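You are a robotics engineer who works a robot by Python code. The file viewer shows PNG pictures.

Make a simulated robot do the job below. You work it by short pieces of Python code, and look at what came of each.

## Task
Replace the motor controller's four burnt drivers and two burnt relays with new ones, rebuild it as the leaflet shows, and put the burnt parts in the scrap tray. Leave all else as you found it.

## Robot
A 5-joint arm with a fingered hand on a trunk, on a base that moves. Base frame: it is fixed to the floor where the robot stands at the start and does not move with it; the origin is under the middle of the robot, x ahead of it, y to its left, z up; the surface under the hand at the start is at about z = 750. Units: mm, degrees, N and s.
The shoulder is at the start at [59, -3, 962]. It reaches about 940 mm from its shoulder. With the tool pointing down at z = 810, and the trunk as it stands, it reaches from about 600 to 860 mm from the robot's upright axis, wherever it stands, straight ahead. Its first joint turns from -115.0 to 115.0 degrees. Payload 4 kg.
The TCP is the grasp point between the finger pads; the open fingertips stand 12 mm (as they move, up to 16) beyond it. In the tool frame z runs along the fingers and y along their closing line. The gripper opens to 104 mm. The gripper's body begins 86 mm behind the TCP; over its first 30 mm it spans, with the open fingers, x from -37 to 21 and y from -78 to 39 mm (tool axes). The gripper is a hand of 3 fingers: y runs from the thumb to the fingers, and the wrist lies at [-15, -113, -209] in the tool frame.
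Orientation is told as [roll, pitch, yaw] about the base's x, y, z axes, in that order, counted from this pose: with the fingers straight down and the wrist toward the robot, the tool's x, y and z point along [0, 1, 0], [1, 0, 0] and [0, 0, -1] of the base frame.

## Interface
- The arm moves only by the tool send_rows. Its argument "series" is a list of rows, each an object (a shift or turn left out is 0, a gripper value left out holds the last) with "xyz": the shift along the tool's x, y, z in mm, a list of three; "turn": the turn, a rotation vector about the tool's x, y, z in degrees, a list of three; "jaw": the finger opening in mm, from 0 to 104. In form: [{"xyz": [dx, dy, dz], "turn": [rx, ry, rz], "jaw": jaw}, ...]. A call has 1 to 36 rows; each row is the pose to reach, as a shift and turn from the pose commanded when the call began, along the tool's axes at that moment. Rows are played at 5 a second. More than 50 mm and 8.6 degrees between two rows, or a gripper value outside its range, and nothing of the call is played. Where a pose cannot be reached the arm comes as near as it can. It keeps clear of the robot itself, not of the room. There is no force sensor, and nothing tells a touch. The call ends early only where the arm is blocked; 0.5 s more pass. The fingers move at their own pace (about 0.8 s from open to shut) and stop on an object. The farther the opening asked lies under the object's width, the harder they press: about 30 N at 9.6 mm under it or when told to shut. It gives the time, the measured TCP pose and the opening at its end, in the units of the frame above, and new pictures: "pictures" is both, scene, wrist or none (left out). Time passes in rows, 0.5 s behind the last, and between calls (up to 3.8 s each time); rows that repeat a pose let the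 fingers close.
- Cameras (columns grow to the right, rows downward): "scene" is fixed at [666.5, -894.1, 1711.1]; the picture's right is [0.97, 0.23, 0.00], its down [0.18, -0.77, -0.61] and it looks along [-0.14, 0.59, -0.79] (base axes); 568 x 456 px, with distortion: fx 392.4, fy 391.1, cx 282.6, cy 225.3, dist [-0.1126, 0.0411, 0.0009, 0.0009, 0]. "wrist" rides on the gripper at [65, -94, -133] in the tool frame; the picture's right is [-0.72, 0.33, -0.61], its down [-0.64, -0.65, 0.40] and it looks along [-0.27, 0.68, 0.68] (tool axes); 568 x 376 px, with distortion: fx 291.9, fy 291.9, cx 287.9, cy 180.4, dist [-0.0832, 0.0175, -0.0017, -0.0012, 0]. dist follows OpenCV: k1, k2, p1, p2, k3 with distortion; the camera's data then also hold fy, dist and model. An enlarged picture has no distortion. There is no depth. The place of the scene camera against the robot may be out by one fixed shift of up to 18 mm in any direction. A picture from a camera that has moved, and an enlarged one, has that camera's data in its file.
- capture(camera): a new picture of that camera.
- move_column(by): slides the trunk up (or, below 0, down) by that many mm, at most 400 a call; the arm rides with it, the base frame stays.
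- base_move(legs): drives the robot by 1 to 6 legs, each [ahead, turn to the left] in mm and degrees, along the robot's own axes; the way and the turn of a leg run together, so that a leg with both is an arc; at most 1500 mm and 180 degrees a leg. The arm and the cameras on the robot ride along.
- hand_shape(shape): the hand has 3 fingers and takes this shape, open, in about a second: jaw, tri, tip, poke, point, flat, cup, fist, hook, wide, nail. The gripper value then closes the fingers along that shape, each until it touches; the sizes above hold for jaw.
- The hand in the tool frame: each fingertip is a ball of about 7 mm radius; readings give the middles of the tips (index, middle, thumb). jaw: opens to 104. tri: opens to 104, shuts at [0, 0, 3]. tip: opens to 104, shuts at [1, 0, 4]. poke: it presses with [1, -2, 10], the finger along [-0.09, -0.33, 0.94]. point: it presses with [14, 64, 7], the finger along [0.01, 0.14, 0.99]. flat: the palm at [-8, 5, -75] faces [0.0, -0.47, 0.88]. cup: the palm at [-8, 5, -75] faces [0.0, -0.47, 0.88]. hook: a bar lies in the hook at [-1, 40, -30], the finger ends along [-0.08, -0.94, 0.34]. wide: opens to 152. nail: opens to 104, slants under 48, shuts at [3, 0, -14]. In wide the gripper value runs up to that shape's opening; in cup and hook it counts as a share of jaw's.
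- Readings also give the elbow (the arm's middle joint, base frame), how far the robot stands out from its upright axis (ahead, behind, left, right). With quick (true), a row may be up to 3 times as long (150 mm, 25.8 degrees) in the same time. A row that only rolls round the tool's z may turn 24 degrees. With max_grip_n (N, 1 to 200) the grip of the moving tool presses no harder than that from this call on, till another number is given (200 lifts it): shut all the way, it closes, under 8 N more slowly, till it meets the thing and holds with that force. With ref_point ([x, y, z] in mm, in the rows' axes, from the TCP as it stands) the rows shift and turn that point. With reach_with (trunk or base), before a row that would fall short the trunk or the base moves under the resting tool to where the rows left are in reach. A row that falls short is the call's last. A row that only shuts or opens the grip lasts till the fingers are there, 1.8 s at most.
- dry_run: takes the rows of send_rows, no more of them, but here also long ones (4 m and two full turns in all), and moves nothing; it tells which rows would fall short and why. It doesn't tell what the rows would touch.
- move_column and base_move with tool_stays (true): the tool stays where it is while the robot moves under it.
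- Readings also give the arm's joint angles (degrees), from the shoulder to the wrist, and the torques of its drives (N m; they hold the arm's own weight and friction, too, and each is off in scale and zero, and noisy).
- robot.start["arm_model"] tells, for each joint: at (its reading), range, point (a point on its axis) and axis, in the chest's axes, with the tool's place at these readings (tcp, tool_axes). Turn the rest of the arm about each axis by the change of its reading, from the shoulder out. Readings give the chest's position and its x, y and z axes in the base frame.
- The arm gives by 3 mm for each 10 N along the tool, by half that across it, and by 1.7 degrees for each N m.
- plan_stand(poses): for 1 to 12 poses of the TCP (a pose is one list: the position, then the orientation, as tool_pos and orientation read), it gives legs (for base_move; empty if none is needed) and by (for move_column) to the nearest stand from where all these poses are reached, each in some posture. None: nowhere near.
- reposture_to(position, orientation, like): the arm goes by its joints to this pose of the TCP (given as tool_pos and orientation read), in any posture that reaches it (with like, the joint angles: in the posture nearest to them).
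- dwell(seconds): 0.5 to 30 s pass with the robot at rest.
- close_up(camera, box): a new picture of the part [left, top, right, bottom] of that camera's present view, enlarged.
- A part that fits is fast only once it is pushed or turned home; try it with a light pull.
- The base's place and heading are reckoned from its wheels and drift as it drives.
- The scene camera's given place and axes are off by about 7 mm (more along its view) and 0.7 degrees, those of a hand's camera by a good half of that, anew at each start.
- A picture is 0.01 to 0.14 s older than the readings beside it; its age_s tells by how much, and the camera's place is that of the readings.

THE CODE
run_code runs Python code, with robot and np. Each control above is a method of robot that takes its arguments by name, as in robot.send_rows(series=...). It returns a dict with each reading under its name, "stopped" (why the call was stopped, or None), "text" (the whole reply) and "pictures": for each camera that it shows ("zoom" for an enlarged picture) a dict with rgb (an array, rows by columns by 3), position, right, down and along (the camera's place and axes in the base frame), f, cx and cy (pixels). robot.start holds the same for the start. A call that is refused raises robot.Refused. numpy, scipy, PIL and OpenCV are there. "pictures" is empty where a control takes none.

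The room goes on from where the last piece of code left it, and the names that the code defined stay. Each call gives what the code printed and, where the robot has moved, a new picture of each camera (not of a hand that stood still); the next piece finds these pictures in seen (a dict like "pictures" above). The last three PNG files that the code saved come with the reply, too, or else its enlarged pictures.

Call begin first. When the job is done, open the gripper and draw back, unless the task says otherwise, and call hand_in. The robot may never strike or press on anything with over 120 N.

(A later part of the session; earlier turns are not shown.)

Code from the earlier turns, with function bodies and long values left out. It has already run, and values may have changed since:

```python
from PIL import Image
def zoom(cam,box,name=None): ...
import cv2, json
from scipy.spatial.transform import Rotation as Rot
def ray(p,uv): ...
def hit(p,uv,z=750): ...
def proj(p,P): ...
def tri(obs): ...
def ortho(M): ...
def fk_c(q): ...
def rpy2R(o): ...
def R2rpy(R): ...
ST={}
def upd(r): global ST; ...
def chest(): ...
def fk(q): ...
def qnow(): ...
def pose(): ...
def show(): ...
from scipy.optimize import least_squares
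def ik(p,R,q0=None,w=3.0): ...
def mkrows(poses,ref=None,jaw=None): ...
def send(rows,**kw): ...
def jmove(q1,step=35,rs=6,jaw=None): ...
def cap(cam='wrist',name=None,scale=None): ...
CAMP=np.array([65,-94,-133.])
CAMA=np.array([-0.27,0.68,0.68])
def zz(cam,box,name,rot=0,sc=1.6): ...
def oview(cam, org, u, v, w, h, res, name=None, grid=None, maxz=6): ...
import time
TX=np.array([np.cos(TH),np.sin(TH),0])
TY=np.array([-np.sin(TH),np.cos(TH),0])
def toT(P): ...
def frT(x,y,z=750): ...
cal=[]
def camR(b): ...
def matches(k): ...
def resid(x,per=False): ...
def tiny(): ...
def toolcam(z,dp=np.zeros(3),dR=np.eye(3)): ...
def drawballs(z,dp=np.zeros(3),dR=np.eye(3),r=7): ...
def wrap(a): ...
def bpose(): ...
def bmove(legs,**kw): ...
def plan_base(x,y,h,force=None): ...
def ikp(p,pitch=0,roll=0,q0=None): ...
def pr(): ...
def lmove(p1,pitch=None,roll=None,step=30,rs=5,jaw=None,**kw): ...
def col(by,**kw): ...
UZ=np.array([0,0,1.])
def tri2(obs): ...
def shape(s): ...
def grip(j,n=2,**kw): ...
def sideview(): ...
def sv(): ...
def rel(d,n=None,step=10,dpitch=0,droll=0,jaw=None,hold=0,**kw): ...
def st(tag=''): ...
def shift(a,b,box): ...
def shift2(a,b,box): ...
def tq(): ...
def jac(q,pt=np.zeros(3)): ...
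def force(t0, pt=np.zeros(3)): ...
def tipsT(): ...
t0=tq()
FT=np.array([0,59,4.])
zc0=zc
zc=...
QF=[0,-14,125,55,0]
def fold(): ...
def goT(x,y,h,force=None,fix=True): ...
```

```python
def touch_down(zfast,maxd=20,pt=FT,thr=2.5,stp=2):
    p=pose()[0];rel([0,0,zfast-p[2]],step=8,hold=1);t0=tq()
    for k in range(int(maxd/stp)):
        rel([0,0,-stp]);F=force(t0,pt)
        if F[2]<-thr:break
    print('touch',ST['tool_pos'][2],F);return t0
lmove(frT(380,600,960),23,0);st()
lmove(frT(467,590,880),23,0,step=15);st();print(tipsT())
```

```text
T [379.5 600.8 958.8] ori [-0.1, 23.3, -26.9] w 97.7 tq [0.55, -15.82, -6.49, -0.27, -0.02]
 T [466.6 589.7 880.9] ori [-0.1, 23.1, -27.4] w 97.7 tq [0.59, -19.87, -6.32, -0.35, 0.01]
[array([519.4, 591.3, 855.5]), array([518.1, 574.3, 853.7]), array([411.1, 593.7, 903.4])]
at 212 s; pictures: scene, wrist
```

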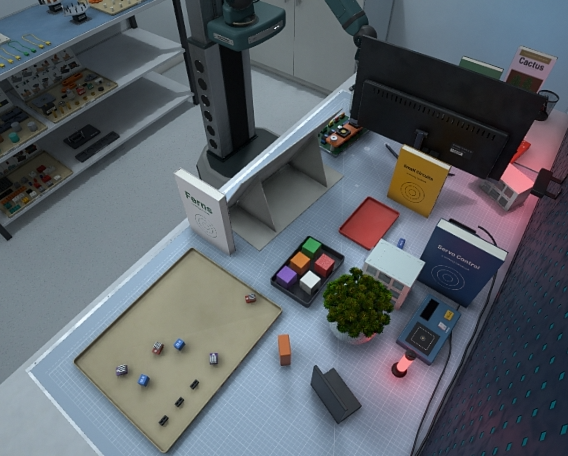

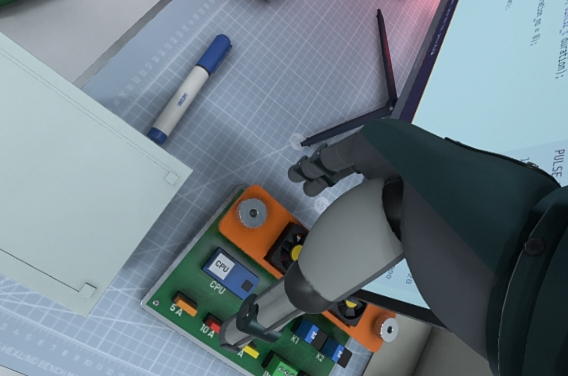

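```python
rel(TY*2-UZ*40,step=10);st()
t0=touch_down(795);print(tipsT())
for k in range(8):
    rel(-TX*(6 if k<3 else 10),step=3,hold=1);F=force(t0,FT)
    print(k,tipsT()[:2],F)
    if np.linalg.norm(F)>35:break
```

```text
T [466.7 591.6 841.9] ori [0.0, 23.1, -27.4] w 97.7 tq [0.05, -19.52, -6.51, -0.39, 0.04]
touch 783.9 [ 0.1 -1.  -3.3]
[array([521.4, 590.9, 758.9]), array([519.6, 574.1, 758. ]), array([412.7, 593.4, 806. ])]
0 [array([519.7, 590.9, 760.4]), array([518.7, 574.4, 758.9])] [-2.6 -1.4 -5.3]
1 [array([518.7, 594.6, 757.8]), array([516.1, 577.8, 757.5])] [-8.4 -1.4 -3.9]
2 [array([511.9, 594.3, 759.6]), array([511. , 576.4, 756.7])] [-13.8  -3.   -1.5]
3 [array([498.3, 596.1, 759. ]), array([498.1, 580.5, 759. ])] [-12.3  -5.2  -0.4]
4 [array([489.8, 597.5, 760.1]), array([490.8, 579.9, 758.7])] [-13.1  -5.9  -2. ]
5 [array([475.6, 597.1, 761. ]), array([477.8, 579.6, 759.3])] [-11.6  -6.9  -2.3]
6 [array([467.6, 598. , 761. ]), array([470.4, 580.9, 759.1])] [-12.1  -6.7  -2.4]
7 [array([455.9, 598.5, 759. ]), array([459.6, 581.1, 757.8])] [-11.9  -5.9  -4.4]
at 231 s; pictures: scene, wrist
```

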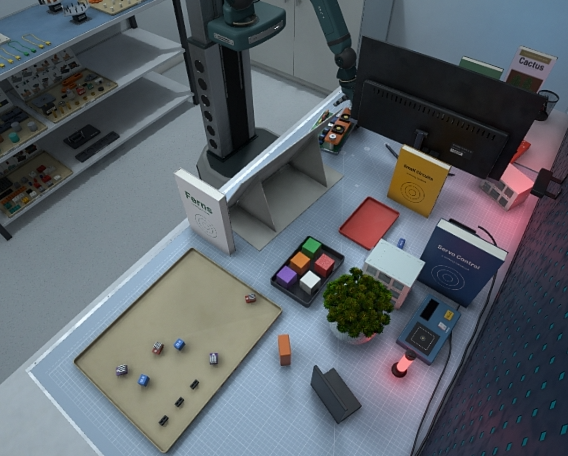

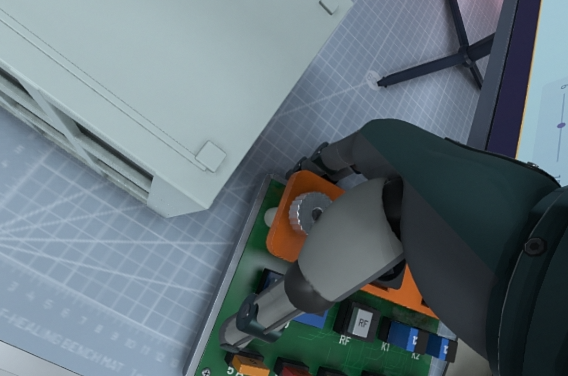

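```python
rel(TX*18,step=6);rel([0,0,110],step=20);st()
lmove(frT(330,500,1000),20,0)
oF=oview('wrist',frT(400,500,761),-TY,TX,400,320,2.2,'a.png',grid=20)
```

```text
T [417.1 591.7 893.3] ori [-0.1, 22.7, -27.5] w 97.8 tq [0.22, -17.01, -6.43, -0.21, -0.01]
at 240 s; pictures: scene, wrist, a.png
```

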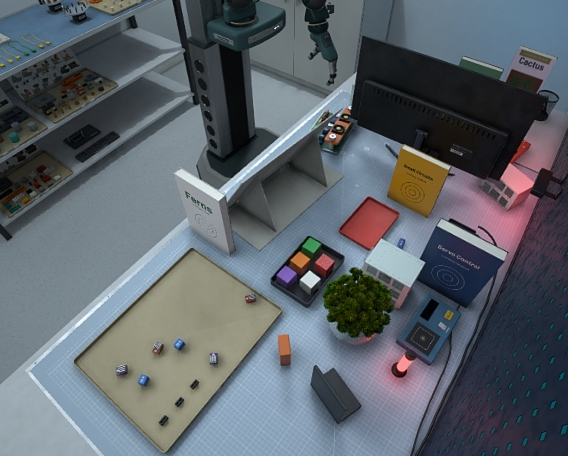

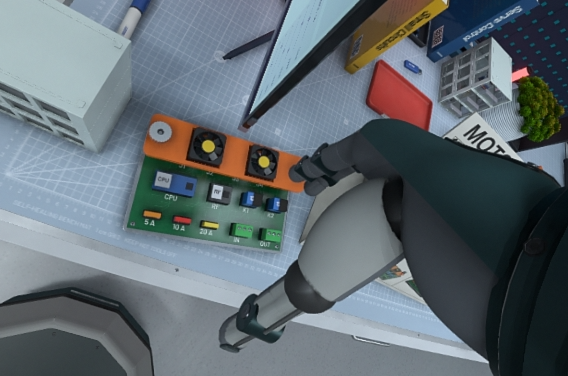

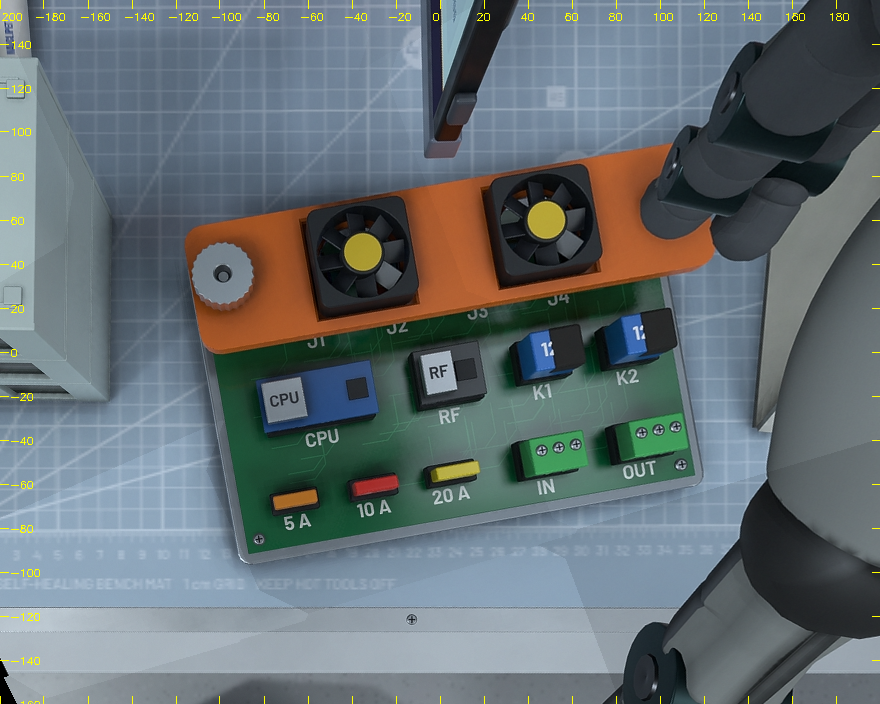

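```python
def tcp_for(pt_world,pt_tool,pitch,roll):
    p=np.array(pt_world,float)
    for i in range(5):
        q,ok=ikp(p,pitch,roll);_,R=fk(q);p=pt_world-R@pt_tool
    return p,R
p,R=tcp_for(frT(489,440,760),np.array([-2,59,4.]),23,-24);print(toT(p),R2rpy(R),'cam',toT(p+R@CAMP),'wrist',toT(p+R@np.array([-15,-113,-209.])))
lmove(frT(340,440,960),23,-24)
lmove(p+UZ*90,23,-24,step=15);st();print(tipsT())
```

```text
[436.6 439.7 787.5] [ -6.2  24.  -19.7] cam [397.7 516.7 940.1] wrist [ 418.3  446.4 1024.7]
 T [437.5 441.8 876.8] ori [-6.2, 24.2, -19.6] w 97.8 tq [0.5, -20.26, -6.54, -0.32, 0.03]
[array([490. , 449.8, 849.6]), array([491.5, 432.6, 850.7]), array([382.5, 438.1, 900.5])]
at 246 s; pictures: scene, wrist
```

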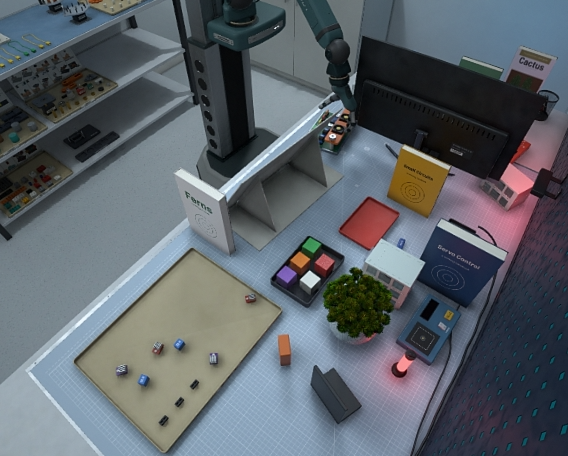

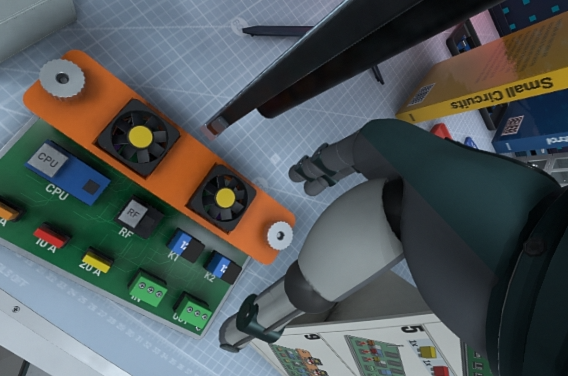

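```python
t0=touch_down(797);print(tipsT())
for k in range(9):
    rel(-TX*(6 if k<3 else 10),step=3,hold=1);F=force(t0,FT)
    print(k,tipsT()[:2],F)
    if np.linalg.norm(F)>35:break
```

```text
touch 784.4 [ 0.3  0.6 -5.2]
[array([490.9, 450.5, 757.6]), array([490.3, 433.8, 758.4]), array([383. , 438.8, 807.6])]
0 [array([485.9, 450.2, 758.9]), array([489.4, 432.5, 759.4])] [-2.3  0.6 -4.8]
1 [array([483.5, 451.5, 757.9]), array([484.7, 433.9, 758.6])] [-6.8 -0.1 -3.5]
2 [array([483.1, 451.2, 759. ]), array([485.4, 433.4, 758.7])] [-14.1  -1.8  -3. ]
3 [array([467.2, 446.9, 757.7]), array([467.5, 429.7, 758.7])] [-14.5   2.5  -1.7]
4 [array([458.5, 445.7, 757.2]), array([458.5, 430.4, 759.4])] [-15.4   3.   -1.4]
5 [array([449.6, 445.4, 758. ]), array([451. , 428.2, 758. ])] [-15.3   4.2  -1.9]
6 [array([439.5, 445.1, 758.6]), array([439.2, 428.3, 759.6])] [-15.3   3.8  -1.5]
7 [array([430.4, 445. , 757.7]), array([429.5, 428.3, 759. ])] [-14.5   3.8  -2.6]
8 [array([419.4, 444.9, 759.6]), array([418. , 428.5, 760. ])] [-13.6   3.7  -4.2]
at 267 s; pictures: scene, wrist
```

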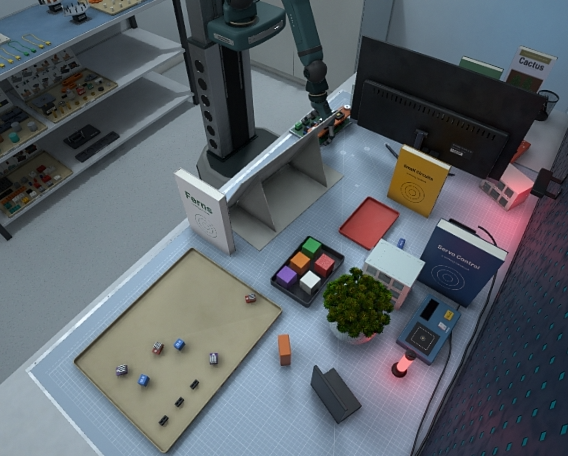

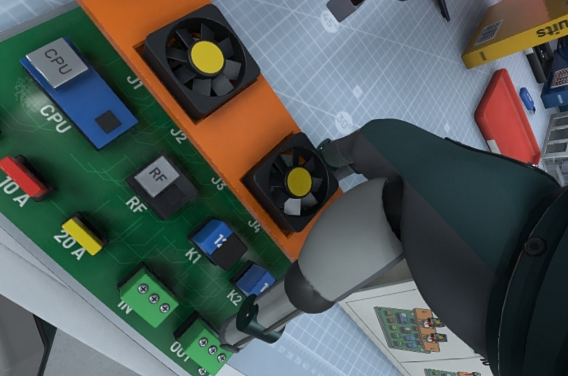

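```python
rel(TX*18,step=6);rel([0,0,110],step=20);st()
lmove(frT(310,470,1000),20,0)
oF=oview('wrist',frT(370,500,761),-TY,TX,400,300,2.2,'a.png',grid=20)
```

```text
T [378.2 440.9 893.3] ori [-6.3, 24.0, -21.3] w 98.5 tq [-0.21, -18.33, -5.99, -0.23, 0.04]
at 274 s; pictures: scene, wrist, a.png
```

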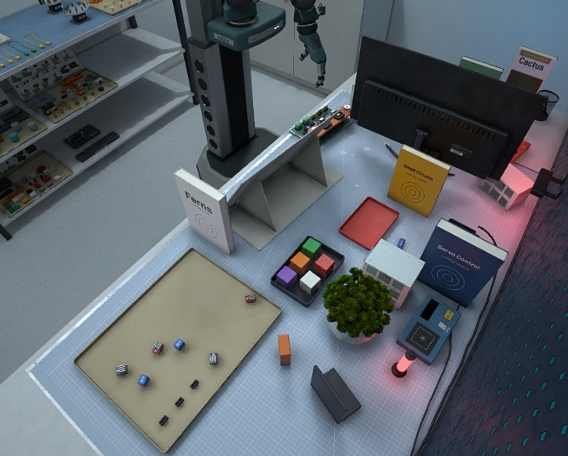

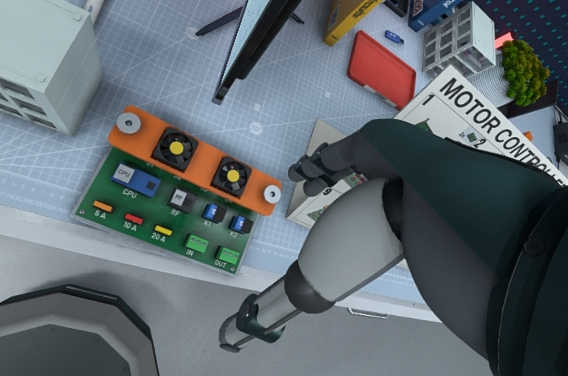

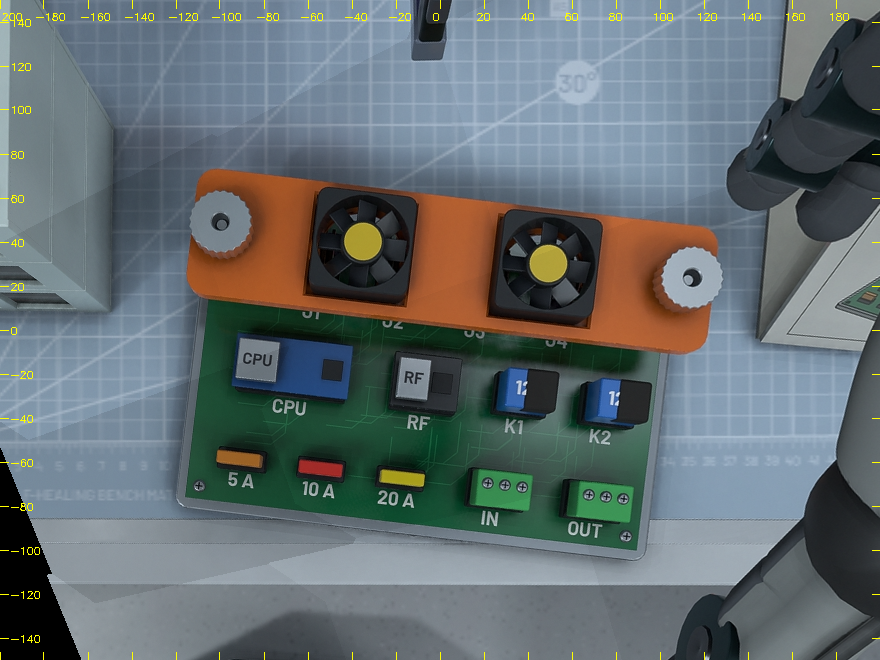

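```python
p,R=tcp_for(frT(443,572,760),np.array([-2,59,4.]),23,0);print(toT(p),R2rpy(R),'cam',toT(p+R@CAMP))
lmove(frT(340,560,940),23,0)
lmove(p+UZ*80,23,0,step=15);st()
t0=touch_down(795);print(tipsT())
for k in range(8):
    rel(-TX*6,step=3,hold=1);F=force(t0,FT);tt=tipsT()
    print(k,tt[:2],F)
    if np.linalg.norm(F)>35 or (tt[0][0]+tt[1][0])/2<413:break
rel(TX*18,step=6);rel([0,0,110],step=20);st()
lmove(frT(310,470,1000),20,0)
oF=oview('wrist',frT(370,500,761),-TY,TX,400,300,2.2,'a.png',grid=20)
```

```text
[390.8 579.8 786.8] [  0.  23. -29.] cam [363.6 648.1 945.9]
 T [391.9 579.8 865.6] ori [0.1, 23.2, -29.5] w 98.5 tq [0.3, -17.82, -5.11, -0.34, 0.02]
touch 783.8 [-0.1  0.1 -2.8]
[array([446.8, 579.2, 758.2]), array([443.5, 562.8, 757.1]), array([337.2, 584.6, 805.9])]
0 [array([441.3, 579.5, 758.9]), array([439.3, 563. , 758. ])] [-1.6 -0.3 -2. ]
1 [array([436.5, 579.8, 759.8]), array([434.6, 562.5, 758.2])] [-4.3 -0.1 -0.5]
2 [array([437.1, 579.5, 759.6]), array([435.5, 562.2, 757.4])] [-11.   -0.3  -2.1]
3 [array([424.8, 581.6, 759.3]), array([424.4, 564.2, 760.2])] [-12.9  -1.8   0.5]
4 [array([420.5, 582.4, 760.3]), array([419.2, 565.2, 758.5])] [-14.1  -3.6  -0.3]
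5 [array([413.2, 582.9, 762.3]), array([413.1, 565.4, 759.9])] [-13.4  -3.9  -0.2]
6 [array([408.1, 583.5, 761.5]), array([408.9, 566.6, 758.7])] [-13.6  -4.5  -1.2]
 T [368.2 578.1 893.7] ori [0.0, 22.6, -29.5] w 96.2 tq [0.02, -16.33, -5.44, -0.2, 0.04]
at 296 s; pictures: scene, wrist, a.png
```

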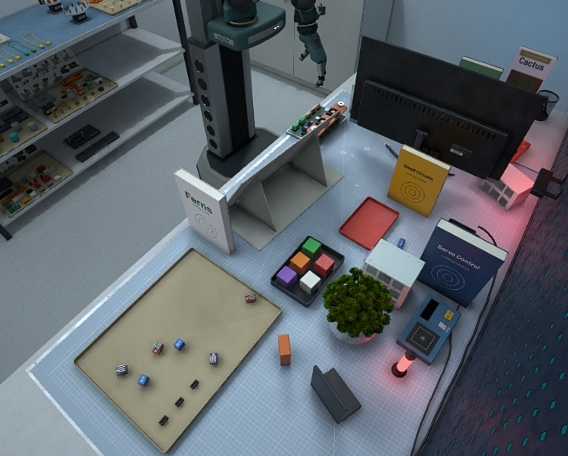

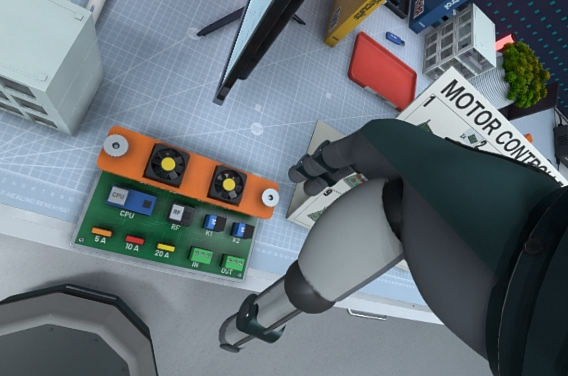

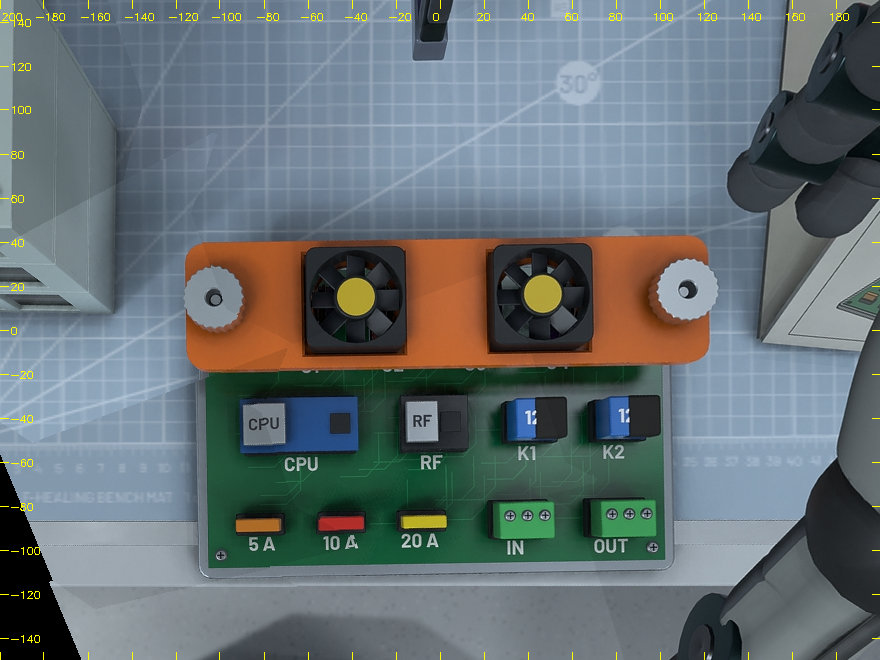

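```python
lmove(frT(260,560,1060),20,0);fold()
goT(-235,495,1,force=1)
lmove(frT(290,440,940),25,0,jaw=20);st()
oF=oview('wrist',frT(335,500,763),-TY,TX,260,190,4,'a.png',grid=20)
```

```text
base T [-249.9  495.2] h 0.2
 T [289.5 439.9 939.3] ori [-0.1, 25.2, -30.8] w 21.2 tq [0.56, -15.3, -5.92, -0.29, -0.06]
at 311 s; pictures: scene, wrist, a.png
```

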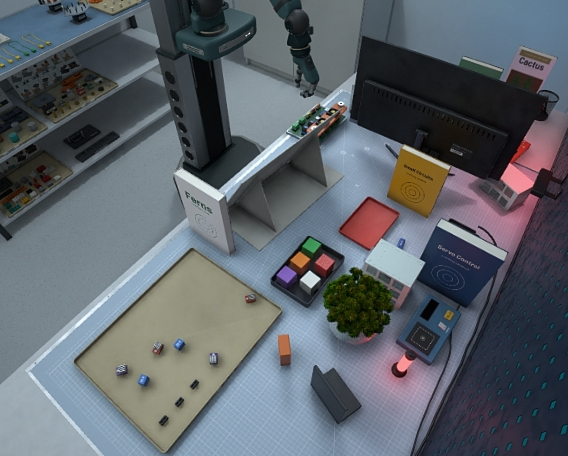

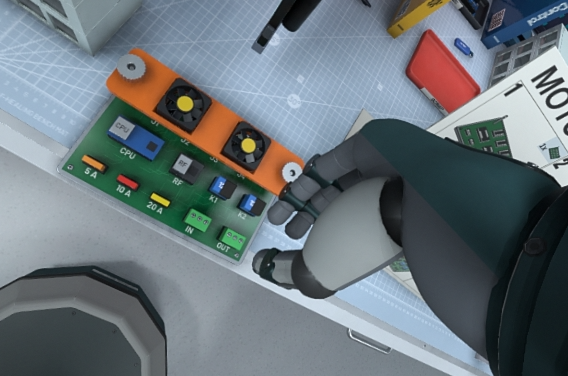

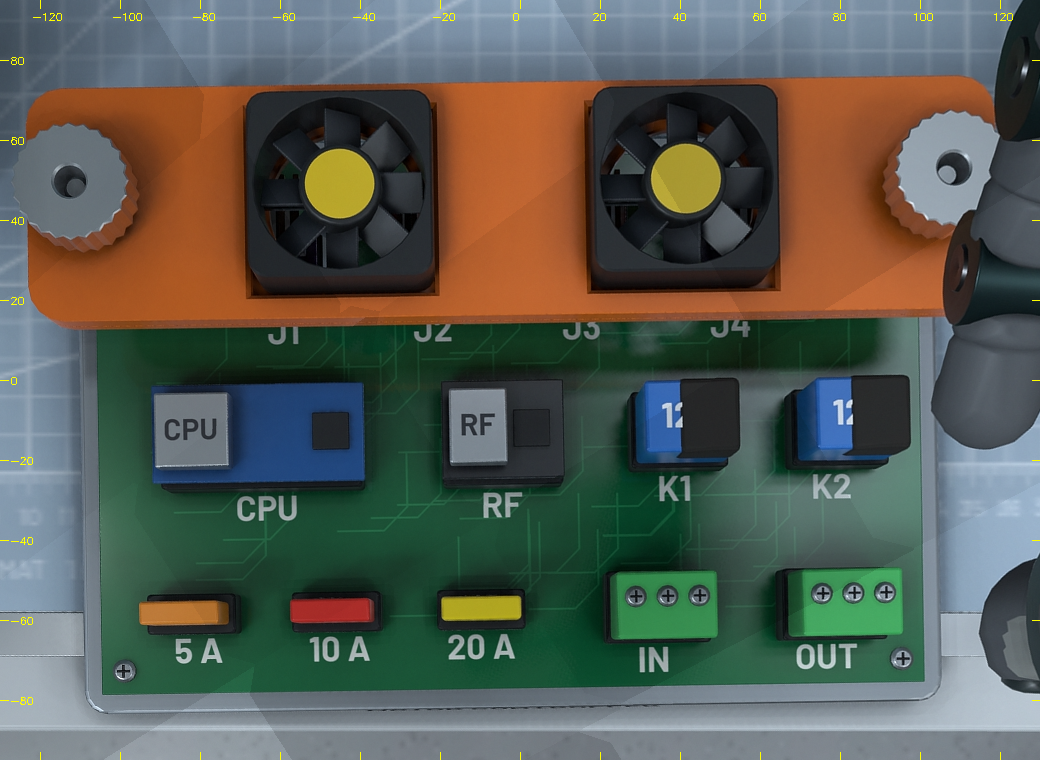

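```python
FB=1100.
def snap(region=(0,0,400,376),z=3.8):
    base=cap('wrist');W,H=1900,1650;cx,cy=1250.,790.
    out=np.zeros((H,W,3),'u1');best=np.full((H,W),-1.,'f4')
    tw=568/z;th=376/z;x0,y0,x1,y1=region
    nx=max(1,int(np.ceil((x1-x0-14)/(tw-14))));ny=max(1,int(np.ceil((y1-y0-14)/(th-14))))
    for l in np.linspace(x0,max(x0,x1-tw),nx):
        for t in np.linspace(y0,max(y0,y1-th),ny):
            zz_=zoom('wrist',[int(l),int(t),int(l+tw),int(t+th)]);s=FB/zz_['f'];h,w=zz_['rgb'].shape[:2]
            M=np.array([[s,0,cx-s*zz_['cx']],[0,s,cy-s*zz_['cy']]])
            im=cv2.warpAffine(zz_['rgb'],M,(W,H),flags=cv2.INTER_CUBIC)
            yy,xx=np.mgrid[:h,:w];wt=np.minimum(np.minimum(xx,w-1-xx),np.minimum(yy,h-1-yy)).astype('f4')-1.5
            wt=cv2.warpAffine(wt,M,(W,H),borderValue=-1);k=wt>np.maximum(best,0);out[k]=im[k];best[k]=wt[k]
    return dict(rgb=out,f=FB,cx=cx,cy=cy,c0=np.array(base['position']),C0=camR(base),pose=pose(),q=qnow(),tips=np.array(ST['fingertips']))
def mkcam(s,c,C): return dict(rgb=s['rgb'],f=s['f'],cx=s['cx'],cy=s['cy'],position=c,right=C[:,0],down=C[:,1],along=C[:,2])
def render(cm,org,u,v,w,h,res):
    W=int(round(w*res));H=int(round(h*res));C=np.stack([cm['right'],cm['down'],cm['along']],0)
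    K=np.array([[cm['f'],0,cm['cx']],[0,cm['f'],cm['cy']],[0,0,1]])
    o=np.array(org,float)-(W/2-.5)/res*u+(H/2-.5)/res*v-cm['position']
    Hm=K@C@np.stack([u/res,-v/res,o],1)
    return cv2.warpPerspective(cm['rgb'],Hm,(W,H),flags=cv2.INTER_CUBIC|cv2.WARP_INVERSE_MAP)
tt=time.time();s0=snap();print(time.time()-tt)
Image.fromarray(s0['rgb']).resize((760,660)).save('a.png')
VS=[s0]
for x,y,z,pt,rl in [(250,440,860,0,0),(200,470,830,-20,0),(330,440,900,35,0),(300,400,880,15,30),(300,520,880,15,-35),(290,470,850,10,0),(240,400,870,0,45),(270,560,880,5,-50),(330,470,980,30,0),(220,450,950,0,0),(340,450,870,30,-25),(320,430,860,25,30)]:
    q,ok=ikp(frT(x,y,z),pt,rl);p,R=fk(q);print(ok,q,'cam',toT(p+R@CAMP),toT(R@CAMA*100),'wr',toT(p+R@np.array([-15,-113,-209.])))
```

```text
21.412267446517944
True [  9.6  26.8 136.2 -20.1   0. ] cam [167.5 519.2 993. ] [ 62.8 -37.5 -68. ] wr [ 136.   443.2 1069. ]
False [  6.4  41.4 151.8 -70.1   0. ] cam [ 73.6 548.5 922.8] [ 83.9 -35.9 -40.6] wr [ 21.7 473.5 987.7]
True [ 8.2 41.6 89.3 47.1  0. ] cam [ 338.   504.5 1062.9] [ 12.9 -29.  -94.7] wr [ 355.   421.5 1136. ]
True [ 15.1  30.5 116.8  10.7  30. ] cam [ 287.6  458.9 1044.7] [ 25.2 -37.7 -89. ] wr [ 227.9  387.  1106.5]
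True [ -3.4  30.4 115.6  12.  -35. ] cam [ 204.6  569.8 1018.5] [ 61.1 -10.3 -78.4] wr [ 246.5  524.5 1111.9]
True [  5.3  32.3 121.9  -1.2   0. ] cam [226.2 540.6 997.3] [ 52.7 -31.6 -78.8] wr [ 214.   461.4 1075.4]
True [ 17.7  25.8 140.  -22.7  45. ] cam [ 196.8  457.9 1029.8] [ 38.9 -42.  -81.8] wr [ 105.4  404.4 1066.3]
True [ -9.8  25.3 129.3  -6.7 -50. ] cam [138.1 582.4 993.3] [ 75.4   6.4 -65.2] wr [ 173.   560.3 1097.4]
True [ 4.9 31.  92.7 49.4  0. ] cam [ 320.2  536.  1142.2] [ 22.7 -28.9 -92.9] wr [ 335.4  454.5 1217.5]
True [  8.9   7.2 141.7  -5.9   0. ] cam [ 136.6  528.1 1083. ] [ 63.3 -36.7 -68. ] wr [ 106.   451.8 1159. ]
True [  5.2  43.4  91.7  38.  -25. ] cam [ 302.5  514.3 1028.8] [ 33.3 -21.7 -91.6] wr [ 349.7  450.6 1107.9]
True [ 11.2  38.2 104.7  25.1  30. ] cam [ 332.2  482.5 1026.9] [ 12.  -32.9 -93.5] wr [ 288.6  404.7 1094.6]
at 311 s; pictures: a.png
```

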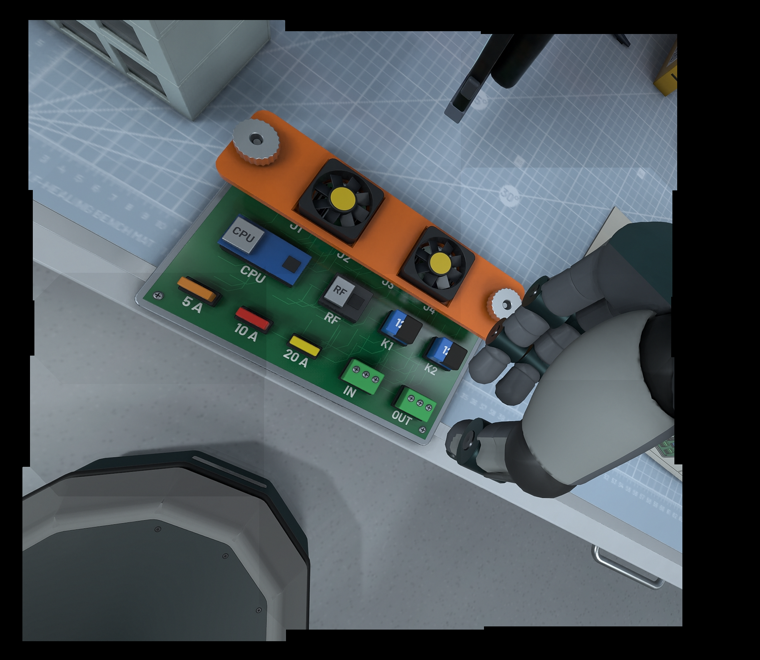

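```python
def snap_pts(P,z=3.2,mg=8):
    base=cap('wrist');uv=proj(base,P);W,H=1900,1650;cx,cy=1250.,790.
    uv=uv[(uv[:,0]>0)&(uv[:,0]<440)&(uv[:,1]>0)&(uv[:,1]<376)]
    out=np.zeros((H,W,3),'u1');best=np.full((H,W),-1.,'f4');tw=568/z;th=376/z;n=0
    while len(uv) and n<8:
        # greedy cover
        bb=None
        for l in np.unique(np.clip(np.round(uv[:,0]-mg),0,568-tw)):
            for t in np.unique(np.clip(np.round(uv[:,1]-mg),0,376-th)):
                k=((uv[:,0]>=l+mg-1)|(l<1))&(uv[:,0]<=l+tw-mg)&((uv[:,1]>=t+mg-1)|(t<1))&((uv[:,1]<=t+th-mg)|(t+th>375))
                if bb is None or k.sum()>bb[0]:bb=(k.sum(),l,t,k)
        if bb[0]==0:break
        _,l,t,k=bb
        l=np.clip((uv[k,0].min()+uv[k,0].max()-tw)/2,0,568-tw);t=np.clip((uv[k,1].min()+uv[k,1].max()-th)/2,0,376-th);uv=uv[~k];n+=1
        zz_=zoom('wrist',[int(l),int(t),int(l+tw),int(t+th)]);s=FB/zz_['f'];h,w=zz_['rgb'].shape[:2]
        M=np.array([[s,0,cx-s*zz_['cx']],[0,s,cy-s*zz_['cy']]])
        im=cv2.warpAffine(zz_['rgb'],M,(W,H),flags=cv2.INTER_CUBIC)
        yy,xx=np.mgrid[:h,:w];wt=np.minimum(np.minimum(xx,w-1-xx),np.minimum(yy,h-1-yy)).astype('f4')-1.5
        wt=cv2.warpAffine(wt,M,(W,H),borderValue=-1);k=wt>np.maximum(best,0);out[k]=im[k];best[k]=wt[k]
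    # fill the rest from the plain picture
    K=np.array([[base['f'],0,base['cx']],[0,base['fy'],base['cy']],[0,0,1]])
    mx,my=cv2.initUndistortRectifyMap(K,np.array(base['dist']),None,np.array([[FB,0,cx],[0,FB,cy],[0,0,1]]),(W,H),cv2.CV_32FC1)
    im=cv2.remap(base['rgb'],mx,my,cv2.INTER_CUBIC);k=best<=0;out[k]=im[k]
    return dict(rgb=out,f=FB,cx=cx,cy=cy,c0=np.array(base['position']),C0=camR(base),pose=pose(),q=qnow(),tips=np.array(ST['fingertips']),n=n)
# landmarks as seen in oF: pixel, height, patch size (w,h)
LM0={'5A':((198,652),763,(14,8)),'10A':((340,650),763,(17,8)),'20A':((481,647),763,(18,8)),'IN':((654,659),763,(11,8)),'OUT':((826,657),763,(17,8)),
'CPU':((267,508),763,(17,8)),'RF':((501,505),763,(12,8)),'K1':((675,489),763,(11,8)),'K2':((831,487),763,(12,8)),'sL':((124,671),763.5,(7,7)),'sR':((902,658),763.5,(7,7)),
'cCPU':((190,430),785,(16,10)),'cRF':((477,425),785,(11,10)),'chip':((330,430),780,(13,13)),'tIN':((667,596),791,(24,8)),'tOUT':((853,593),791,(24,8)),'hL':((339,183),816,(19,19)),'hR':((686,177),816,(19,19))}
def atz(c,P,z): return c+(P-c)*(z-c[2])/(P[2]-c[2])
LMW={k:atz(oF['campos'],oF['topt'](*v[0]),v[1]) for k,v in LM0.items()}
tt=time.time()
for x,y,z,pt,rl in [(250,440,860,0,0),(250,470,830,-20,0),(330,440,900,35,0),(300,400,880,15,30),(300,520,880,15,-35),(290,470,850,10,0),(240,400,870,0,45),(270,540,880,5,-50),(330,470,980,30,0),(220,450,950,0,0),(340,450,870,30,-25),(320,430,860,25,30)]:
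    lmove(frT(x,y,z),pt,rl);upd(robot.dwell(seconds=.5));VS.append(snap_pts(np.array(list(LMW.values())),mg=14))
print(time.time()-tt, [v.get('n') for v in VS]); tiny()
```

```text
120.97849988937378 [None, 4, 4, 3, 3, 4, 4, 4, 3, 3, 4, 4, 3]
at 353 s; pictures: scene, wrist, t.png
```

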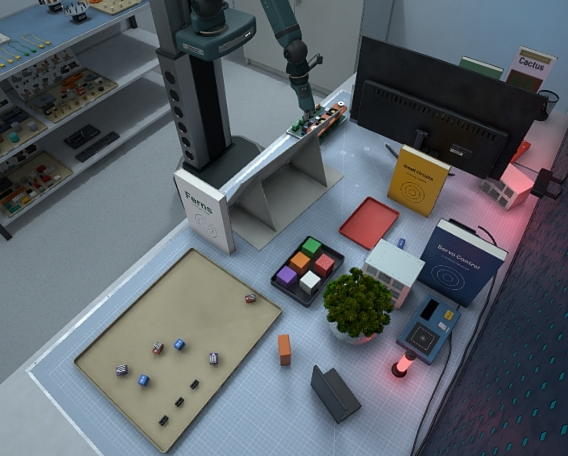

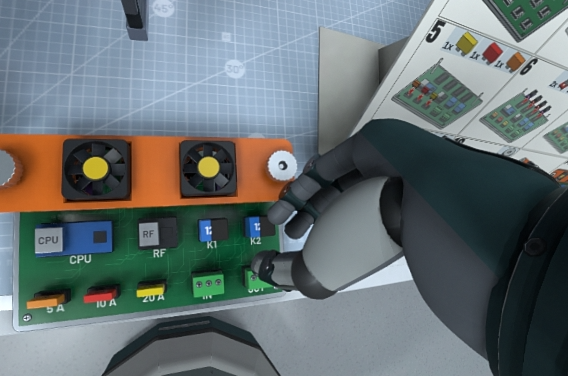

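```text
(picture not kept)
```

```python
RES=5.
def hp(im):
    g=cv2.cvtColor(im,cv2.COLOR_RGB2GRAY).astype('f4');return cv2.GaussianBlur(g,(0,0),.8)-cv2.GaussianBlur(g,(0,0),8)
def match(cm,P,tmpl,u,v,sr):
    h,w=tmpl.shape;im=hp(render(cm,P,u,v,w/RES+2*sr+4,h/RES+2*sr+4,RES))[10:-10,10:-10]
    r=cv2.matchTemplate(im,tmpl,cv2.TM_CCOEFF_NORMED);y,x=np.unravel_index(np.argmax(r),r.shape);sc=r[y,x]
    if not(0<x<r.shape[1]-1 and 0<y<r.shape[0]-1):return None,0
    dx=.5*(r[y,x-1]-r[y,x+1])/(r[y,x-1]-2*sc+r[y,x+1]);dy=.5*(r[y-1,x]-r[y+1,x])/(r[y-1,x]-2*sc+r[y+1,x])
    Q=P+u*(x+dx-(r.shape[1]-1)/2)/RES-v*(y+dy-(r.shape[0]-1)/2)/RES
    d=Q-cm['position'];d=np.array([d@cm['right'],d@cm['down'],d@cm['along']]);return d[:2]/d[2],float(sc)
def mktmpl(cm,P,u,v,sz): return hp(render(cm,P,u,v,sz[0]+4,sz[1]+4,RES))[10:-10,10:-10]
names=list(LM0)
cams=[(v['c0'].copy(),v['C0'].copy()) for v in VS];X={k:LMW[k].copy() for k in names}
for it in range(3):
    cm0=mkcam(VS[0],*cams[0]);TM={k:mktmpl(cm0,X[k],-TY,TX,LM0[k][2]) for k in names};obs=[]
    for i,v in enumerate(VS):
        cm=mkcam(v,*cams[i])
        for j,k in enumerate(names):
            xy,sc=match(cm,X[k],TM[k],-TY,TX,7 if it==0 else 3)
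            if sc>.8:obs.append((i,j,*xy))
    obs=np.array(obs);I=obs[:,0].astype(int);Jn=obs[:,1].astype(int);nv=len(VS)
    def unpack(x):
        dR=Rot.from_rotvec(np.radians(x[3:6])).as_matrix();e=x[6:6+6*nv].reshape(-1,6);cs=[]
        for i,v in enumerate(VS): cs.append((v['c0']+v['C0']@x[:3]+e[i,:3],Rot.from_rotvec(np.radians(e[i,3:])).as_matrix()@v['C0']@dR))
        return cs,x[6+6*nv:].reshape(-1,3),e
    def f(x):
        cs,P,e=unpack(x);c=np.array([a for a,b in cs]);C=np.array([b for a,b in cs])
        d=np.einsum('ni,nij->nj',P[Jn]-c[I],C[I])
        return np.r_[((d[:,:2]/d[:,2:]-obs[:,2:])/4e-4).ravel(),(e/np.array([.6,.6,.6,.07,.07,.07])).ravel(),x[:3]/8,x[3:6]/.6]
    x0=np.r_[np.zeros(6+6*nv),np.array([X[k] for k in names]).ravel()] if it==0 else sol.x
    sol=least_squares(f,x0,loss='soft_l1');cams,P,e=unpack(sol.x);X={k:P[j] for j,k in enumerate(names)}
    print(len(obs),'rms',np.std(f(sol.x)[:2*len(obs)]),'mount',np.round(sol.x[:6],2).tolist())
print(np.round(e,2).std(0).round(2).tolist())
print(np.sqrt(np.diag(np.linalg.inv(sol.jac.T@sol.jac))[:6]).round(2).tolist())
for k in names:print(k,toT(X[k]),(Jn==names.index(k)).sum())
```

```text
193 rms 8.988807842628471 mount [1.56, -1.65, -8.86, 0.02, 0.19, 0.15]
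192 rms 0.1958172770535386 mount [1.53, -1.73, -8.83, -0.01, 0.2, 0.18]
192 rms 0.1971411181517796 mount [1.53, -1.73, -8.85, -0.01, 0.21, 0.18]
[0.43, 0.66, 0.74, 0.03, 0.03, 0.05]
[0.8, 0.63, 1.8, 0.07, 0.07, 0.13]
5A [269.2 582.3 764.3] 13
10A [269.7 546.3 764.4] 13
20A [270.4 510.5 764.4] 13
IN [267.  466.4 764.4] 11
OUT [267.4 422.5 764.4] 11
CPU [306.  564.7 764.3] 13
RF [306.5 505.2 764.3] 12
K1 [310.5 460.9 764.4] 12
K2 [311.  421.2 764.3] 11
sL [264.6 601.  765.4] 7
sR [267.1 403.4 765.4] 6
cCPU [322.8 580.  784.3] 11
cRF [323.6 511.2 784.4] 13
chip [323.7 547.1 778.4] 12
tIN [282.3 466.7 790.2] 7
tOUT [282.8 422.8 790.4] 6
hL [370.5 540.7 817.1] 11
hR [371.8 465.9 817.1] 10
at 353 s; pictures: none, as the robot has not moved
```

```python
DP=sol.x[:3].copy();DR=Rot.from_rotvec(np.radians(sol.x[3:6])).as_matrix()
allv=[(v['pose'],v['c0'],v['C0']) for v in VS]+[(c['pose'],np.array(c['o']['base']['position']),camR(c['o']['base'])) for c in cal]
CP0=np.mean([R.T@(c-p) for (p,R),c,C in allv],0);RC0=Rot.from_matrix([R.T@C for (p,R),c,C in allv]).mean().as_matrix()
CT=CP0+RC0@DP;RCT=RC0@DR;print(CP0,CT)
def Rz(a): return Rot.from_euler('z',a,degrees=True).as_matrix()
o_=(X['sL']+X['sR'])/2;dd=X['sL']-X['sR']
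BP=np.array([o_[0],o_[1],np.degrees(np.arctan2(dd[1],dd[0]))-90])
def b2w(P,bp=None):
    bp=BP if bp is None else bp;return Rz(bp[2])@np.array(P,float)+np.array([bp[0],bp[1],0])
def w2b(P,bp=None):
    bp=BP if bp is None else bp;return Rz(bp[2]).T@(np.array(P,float)-np.array([bp[0],bp[1],0]))
XB={k:w2b(X[k]) for k in names};EX,EY=np.array([1.,0,0]),np.array([0,1.,0])
for v,(c,C) in zip(VS,cams): v['cb']=mkcam(v,w2b(c),Rz(BP[2]).T@C)
TM={k:mktmpl(VS[0]['cb'],XB[k],-EY,EX,LM0[k][2]) for k in names}
def wcam(s): return mkcam(s,s['c0']+s['C0']@DP,s['C0']@DR)
def locate(sr=5,extra=None,upd_=1.0,z=3.2,verbose=True,s=None):
    global BP
    if s is None:
        pts=[b2w(XB[k]) for k in XB]+([b2w(e) for e in extra] if extra is not None else [])
        s=snap_pts(np.array(pts),z=z,mg=14)
    cw=s['c0']+s['C0']@DP;Cw=s['C0']@DR;c=w2b(cw);C=Rz(BP[2]).T@Cw
    for it,r in enumerate((sr,2.5)):
        cm=mkcam(s,c,C);O=[]
        for k in XB:
            xy,sc=match(cm,XB[k],TM[k],-EY,EX,r)
            if sc>(.7 if it==0 else .8):O.append((*XB[k],*xy))
        O=np.array(O)
        if len(O)<4: print('locate: too few',len(O));s['cb']=cm;return s
        c_,C_=c.copy(),C.copy()
        def f(x,w):
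            d=(O[:,:3]-c_-x[:3])@(Rot.from_rotvec(np.radians(x[3:])).as_matrix()@C_)
            return np.r_[((d[:,:2]/d[:,2:]-O[:,3:])/w).ravel(),x[:2]/30,x[2]/3,x[3:5]/.3,x[5]/3]
        x=least_squares(f,np.zeros(6),args=(1e-2,),loss='cauchy').x
        x=least_squares(f,x,args=(3e-4,),loss='cauchy').x
        c=c_+x[:3];C=Rot.from_rotvec(np.radians(x[3:])).as_matrix()@C_;e=np.linalg.norm(f(x,3e-4)[:-6].reshape(-1,2),axis=1)
    s['cb']=mkcam(s,c,C);Rb=C@RCT.T;pb=c-Rb@CT;s['tool']=(pb,Rb)
    Rw=Cw@RCT.T;pw=cw-Rw@CT;M=Cw@C.T;yaw=np.degrees(np.arctan2(M[1,0]-M[0,1],M[0,0]+M[1,1]))
    yaw=BP[2]+upd_*wrap(yaw-BP[2]);mid=np.array([60,0,780.]);midw=cw+Cw@C.T@(mid-c)
    midw=b2w(mid)+upd_*(midw-b2w(mid));t=midw-Rz(yaw)@mid;BP=np.array([t[0],t[1],yaw])
    if verbose: print('loc n=%d/%d med %.2f'%((e<3).sum(),len(e),np.median(e)),'tool_b',np.round(pb,2).tolist(),'rpy',np.round(R2rpy(Rb),2).tolist(),'BP_T',toT([BP[0],BP[1],0])[:2],'%.2f'%(BP[2]+22.7))
    return s
def grid_im(im,org,w,h,res,g=5,ax=(1,0),sg=(-1,1)):
    im=im.copy();H,W=im.shape[:2]
    for val in np.arange(np.ceil((org[ax[0]]-w/2)/g)*g,org[ax[0]]+w/2,g):
        x=int(round(W/2-.5+sg[0]*(val-org[ax[0]])*res));cv2.line(im,(x,0),(x,6),(255,255,0),1);cv2.line(im,(x,H-6),(x,H),(255,255,0),1);cv2.putText(im,'%d'%val,(x-9,17),0,.33,(255,255,0),1)
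    for val in np.arange(np.ceil((org[ax[1]]-h/2)/g)*g,org[ax[1]]+h/2,g):
        y=int(round(H/2-.5-sg[1]*(val-org[ax[1]])*res));cv2.line(im,(0,y),(6,y),(255,255,0),1);cv2.line(im,(W-6,y),(W,y),(255,255,0),1);cv2.putText(im,'%d'%val,(8,y+4),0,.33,(255,255,0),1)
    return im
def top(cm,org,w=40,h=40,res=8,g=5): return grid_im(render(cm,org,-EY,EX,w,h,res),org,w,h,res,g)
def front(cm,org,w=40,h=40,res=8,g=5): return grid_im(render(cm,org,-EY,UZ,w,h,res),org,w,h,res,g,ax=(1,2))
def save(ims,name='a.png',cols=4):
    h=max(i.shape[0] for i in ims);w=max(i.shape[1] for i in ims);cols=min(cols,len(ims));rows=-(-len(ims)//cols);o=np.zeros((h*rows,w*cols,3),'u1')
    for k,i in enumerate(ims):o[k//cols*h:k//cols*h+i.shape[0],k%cols*w:k%cols*w+i.shape[1]]=i
    Image.fromarray(o).save(name)
for k in ('hL','hR','sL','sR','K1','K2'):print(k,XB[k])
s=locate()
save([top(VS[i]['cb'],[105,y,822],36,36) for y in (-93,93) for i in (0,1,3,11)])
```

```text
[  64.8  -94.7 -133.1] [  67.2  -99.1 -140.7]
hL [105.1  37.1 817.1]
hR [105.4 -37.6 817.1]
sL [ -0.   98.8 765.4]
sR [ -0.  -98.8 765.4]
K1 [ 44.1 -41.8 764.4]
K2 [ 44.1 -81.6 764.3]
loc n=14/14 med 0.46 tool_b [52.76, -74.78, 858.93] rpy [6.65, 26.41, -37.76] BP_T [265.4 502.6] 0.68
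at 353 s; pictures: a.png
```

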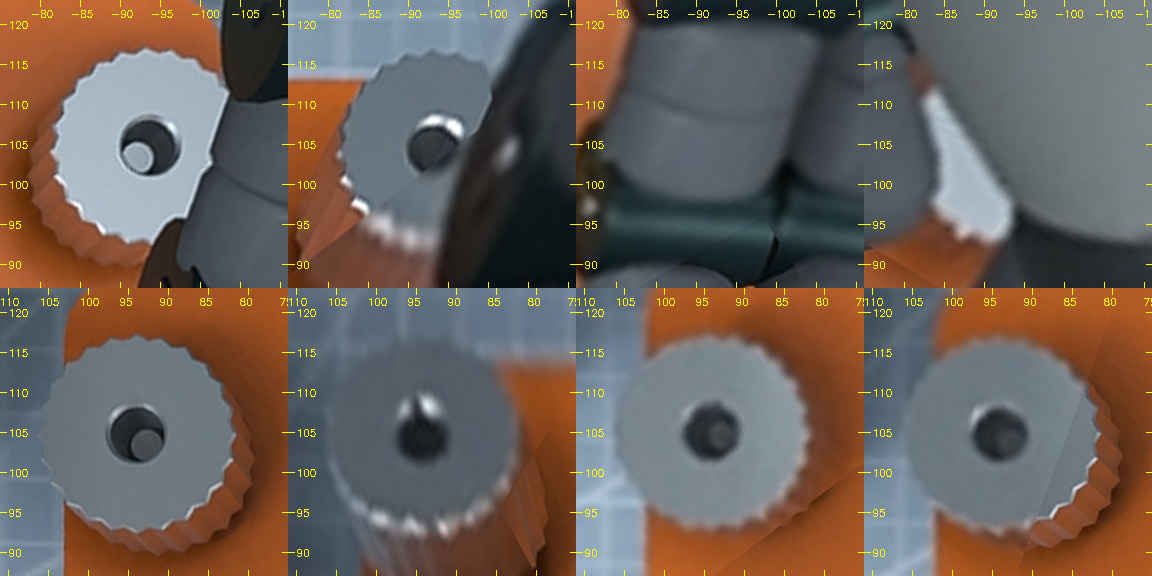

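```python
from scipy.optimize import brentq
PIN=np.array([0.3,0,3.7])
def level_pitch(roll):
    return brentq(lambda a:fk_c(np.array([0,30,100,13+a,roll]))[1][2,1],-30,60)
def q_for(Pw,pt,pitch,roll):
    p,R=tcp_for(np.array(Pw,float),pt,pitch,roll);q,ok=ikp(p,pitch,roll);assert ok,q;return q
HP=dict(cam=CT,wrist=[-15,-113,-209],palmL=[21,39,-86],palmR=[-37,39,-86],backL=[21,-78,-116],backR=[-37,-78,-116],knL=[10,52,-30],knR=[-22,52,-30])
for y in (-94,94):
  for rl in (-50,-30,0,30,50):
    a=level_pitch(rl);q=q_for(b2w([105,y,817]),PIN,a,rl);p,R=fk(q);yy=toT(R[:,1])
    print(y,rl,'pitch %.1f yaw %.1f tilt %.1f'%(a,np.degrees(np.arctan2(yy[1],yy[0])),np.degrees(np.arcsin(R[2,0]))),{k:np.round(toT(p+R@np.array(v))).astype(int).tolist() for k,v in HP.items()})
```

```text
-94 -50 pitch -12.5 yaw 30.9 tilt -35.6 {'cam': [215, 478, 895], 'wrist': [217, 447, 999], 'palmL': [369, 489, 878], 'palmR': [394, 449, 912], 'backL': [260, 444, 902], 'backR': [284, 404, 936], 'knL': [402, 460, 839], 'knR': [415, 438, 857]}
-94 -30 pitch -4.0 yaw 15.4 tilt -19.2 {'cam': [247, 490, 931], 'wrist': [248, 433, 1023], 'palmL': [396, 467, 895], 'palmR': [411, 415, 914], 'backL': [281, 446, 923], 'backR': [295, 393, 942], 'knL': [416, 443, 846], 'knR': [424, 414, 856]}
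-94 0 pitch 0.0 yaw -10.3 tilt -0.0 {'cam': [286, 493, 961], 'wrist': [258, 415, 1030], 'palmL': [414, 423, 907], 'palmR': [403, 366, 907], 'backL': [298, 444, 937], 'backR': [288, 387, 937], 'knL': [424, 410, 851], 'knR': [419, 379, 851]}
-94 30 pitch -4.0 yaw -35.5 tilt 19.2 {'cam': [300, 480, 975], 'wrist': [231, 407, 1013], 'palmL': [398, 379, 909], 'palmR': [366, 335, 889], 'backL': [297, 439, 937], 'backR': [265, 394, 918], 'knL': [413, 378, 852], 'knR': [395, 353, 842]}
-94 50 pitch -12.5 yaw -50.3 tilt 35.6 {'cam': [285, 467, 973], 'wrist': [194, 410, 981], 'palmL': [369, 357, 902], 'palmR': [333, 327, 868], 'backL': [281, 436, 926], 'backR': [245, 406, 893], 'knL': [396, 362, 850], 'knR': [376, 346, 831]}
94 -50 pitch -12.5 yaw 50.1 tilt -35.6 {'cam': [199, 611, 895], 'wrist': [211, 583, 999], 'palmL': [341, 672, 878], 'palmR': [377, 642, 912], 'backL': [253, 593, 902], 'backR': [289, 563, 936], 'knL': [381, 655, 839], 'knR': [401, 639, 857]}
94 -30 pitch -4.0 yaw 34.6 tilt -19.2 {'cam': [225, 633, 931], 'wrist': [245, 579, 1023], 'palmL': [374, 660, 895], 'palmR': [405, 615, 914], 'backL': [272, 602, 923], 'backR': [303, 557, 942], 'knL': [401, 644, 846], 'knR': [418, 619, 856]}
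94 0 pitch 0.0 yaw 8.9 tilt -0.0 {'cam': [261, 649, 961], 'wrist': [260, 565, 1030], 'palmL': [405, 624, 907], 'palmR': [414, 567, 907], 'backL': [289, 606, 937], 'backR': [298, 549, 937], 'knL': [419, 615, 851], 'knR': [424, 584, 851]}
94 30 pitch -4.0 yaw -16.3 tilt 19.2 {'cam': [279, 641, 975], 'wrist': [237, 549, 1013], 'palmL': [404, 577, 909], 'palmR': [389, 525, 889], 'backL': [289, 601, 937], 'backR': [273, 548, 918], 'knL': [419, 581, 852], 'knR': [410, 552, 842]}
94 50 pitch -12.5 yaw -31.2 tilt 35.6 {'cam': [269, 624, 973], 'wrist': [202, 540, 981], 'palmL': [384, 547, 902], 'palmR': [360, 507, 868], 'backL': [275, 593, 926], 'backR': [251, 553, 893], 'knL': [408, 561, 850], 'knR': [394, 539, 831]}
at 353 s; pictures: none, as the robot has not moved
```

```python
def goto_b(Pb,pt=PIN,roll=0,pitch=None,step=20,**kw):
    a=level_pitch(roll) if pitch is None else pitch
    p,R=tcp_for(b2w(Pb),pt,a,roll);return lmove(p,a,roll,step=step,**kw)
def balls(s,r=7,tips=None):
    im=s['rgb'].copy();t=mkcam(s,CT,RCT)
    for c in (s['tips'] if tips is None else tips):
        c=np.array(c);d=c-CT;d/=np.linalg.norm(d);a=np.cross(d,[1,0,0]);a/=np.linalg.norm(a);b=np.cross(d,a)
        for q in proj(t,[c+r*(np.cos(k)*a+np.sin(k)*b) for k in np.linspace(0,6.28,28)]): cv2.circle(im,(int(round(q[0])),int(round(q[1]))),1,(255,255,0),-1)
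    return im
def crop_t(s,im=None,c=(0,0,4),w=420,h=420,sc=1):
    im=s['rgb'] if im is None else im;u,v=proj(mkcam(s,CT,RCT),[c])[0].astype(int);o=im[v-h//2:v+h//2,u-w//2:u+w//2]
    return cv2.resize(o,None,fx=sc,fy=sc,interpolation=cv2.INTER_CUBIC) if sc!=1 else o
def tool_pts_b(pts=((0,25,4),(0,-25,4),(0,0,20))):
    p,R=pose();return [w2b(p+R@np.array(t,float)) for t in pts]
lmove(frT(330,430,900),0,0);shape('tip');grip(36,3,max_grip_n=12)
goto_b([105,-94,845]);st();print(ST['fingertips'])
s=locate(extra=tool_pts_b(),upd_=.5)
save([crop_t(s,balls(s),sc=1.6)])
```

```text
T [369.9 408.4 848.7] ori [-0.2, -0.1, -32.7] w 34.5 tq [0.24, -16.9, -4.74, -0.71, 0.03]
[[0.7, 25.5, 4.2], [-9.1, -3.4, -47.0], [-0.4, -26.1, 2.9]]
loc n=7/7 med 0.39 tool_b [103.6, -94.27, 849.59] rpy [-0.15, -0.2, -10.72] BP_T [265.6 502.4] 0.69
at 360 s; pictures: scene, wrist, a.png
```

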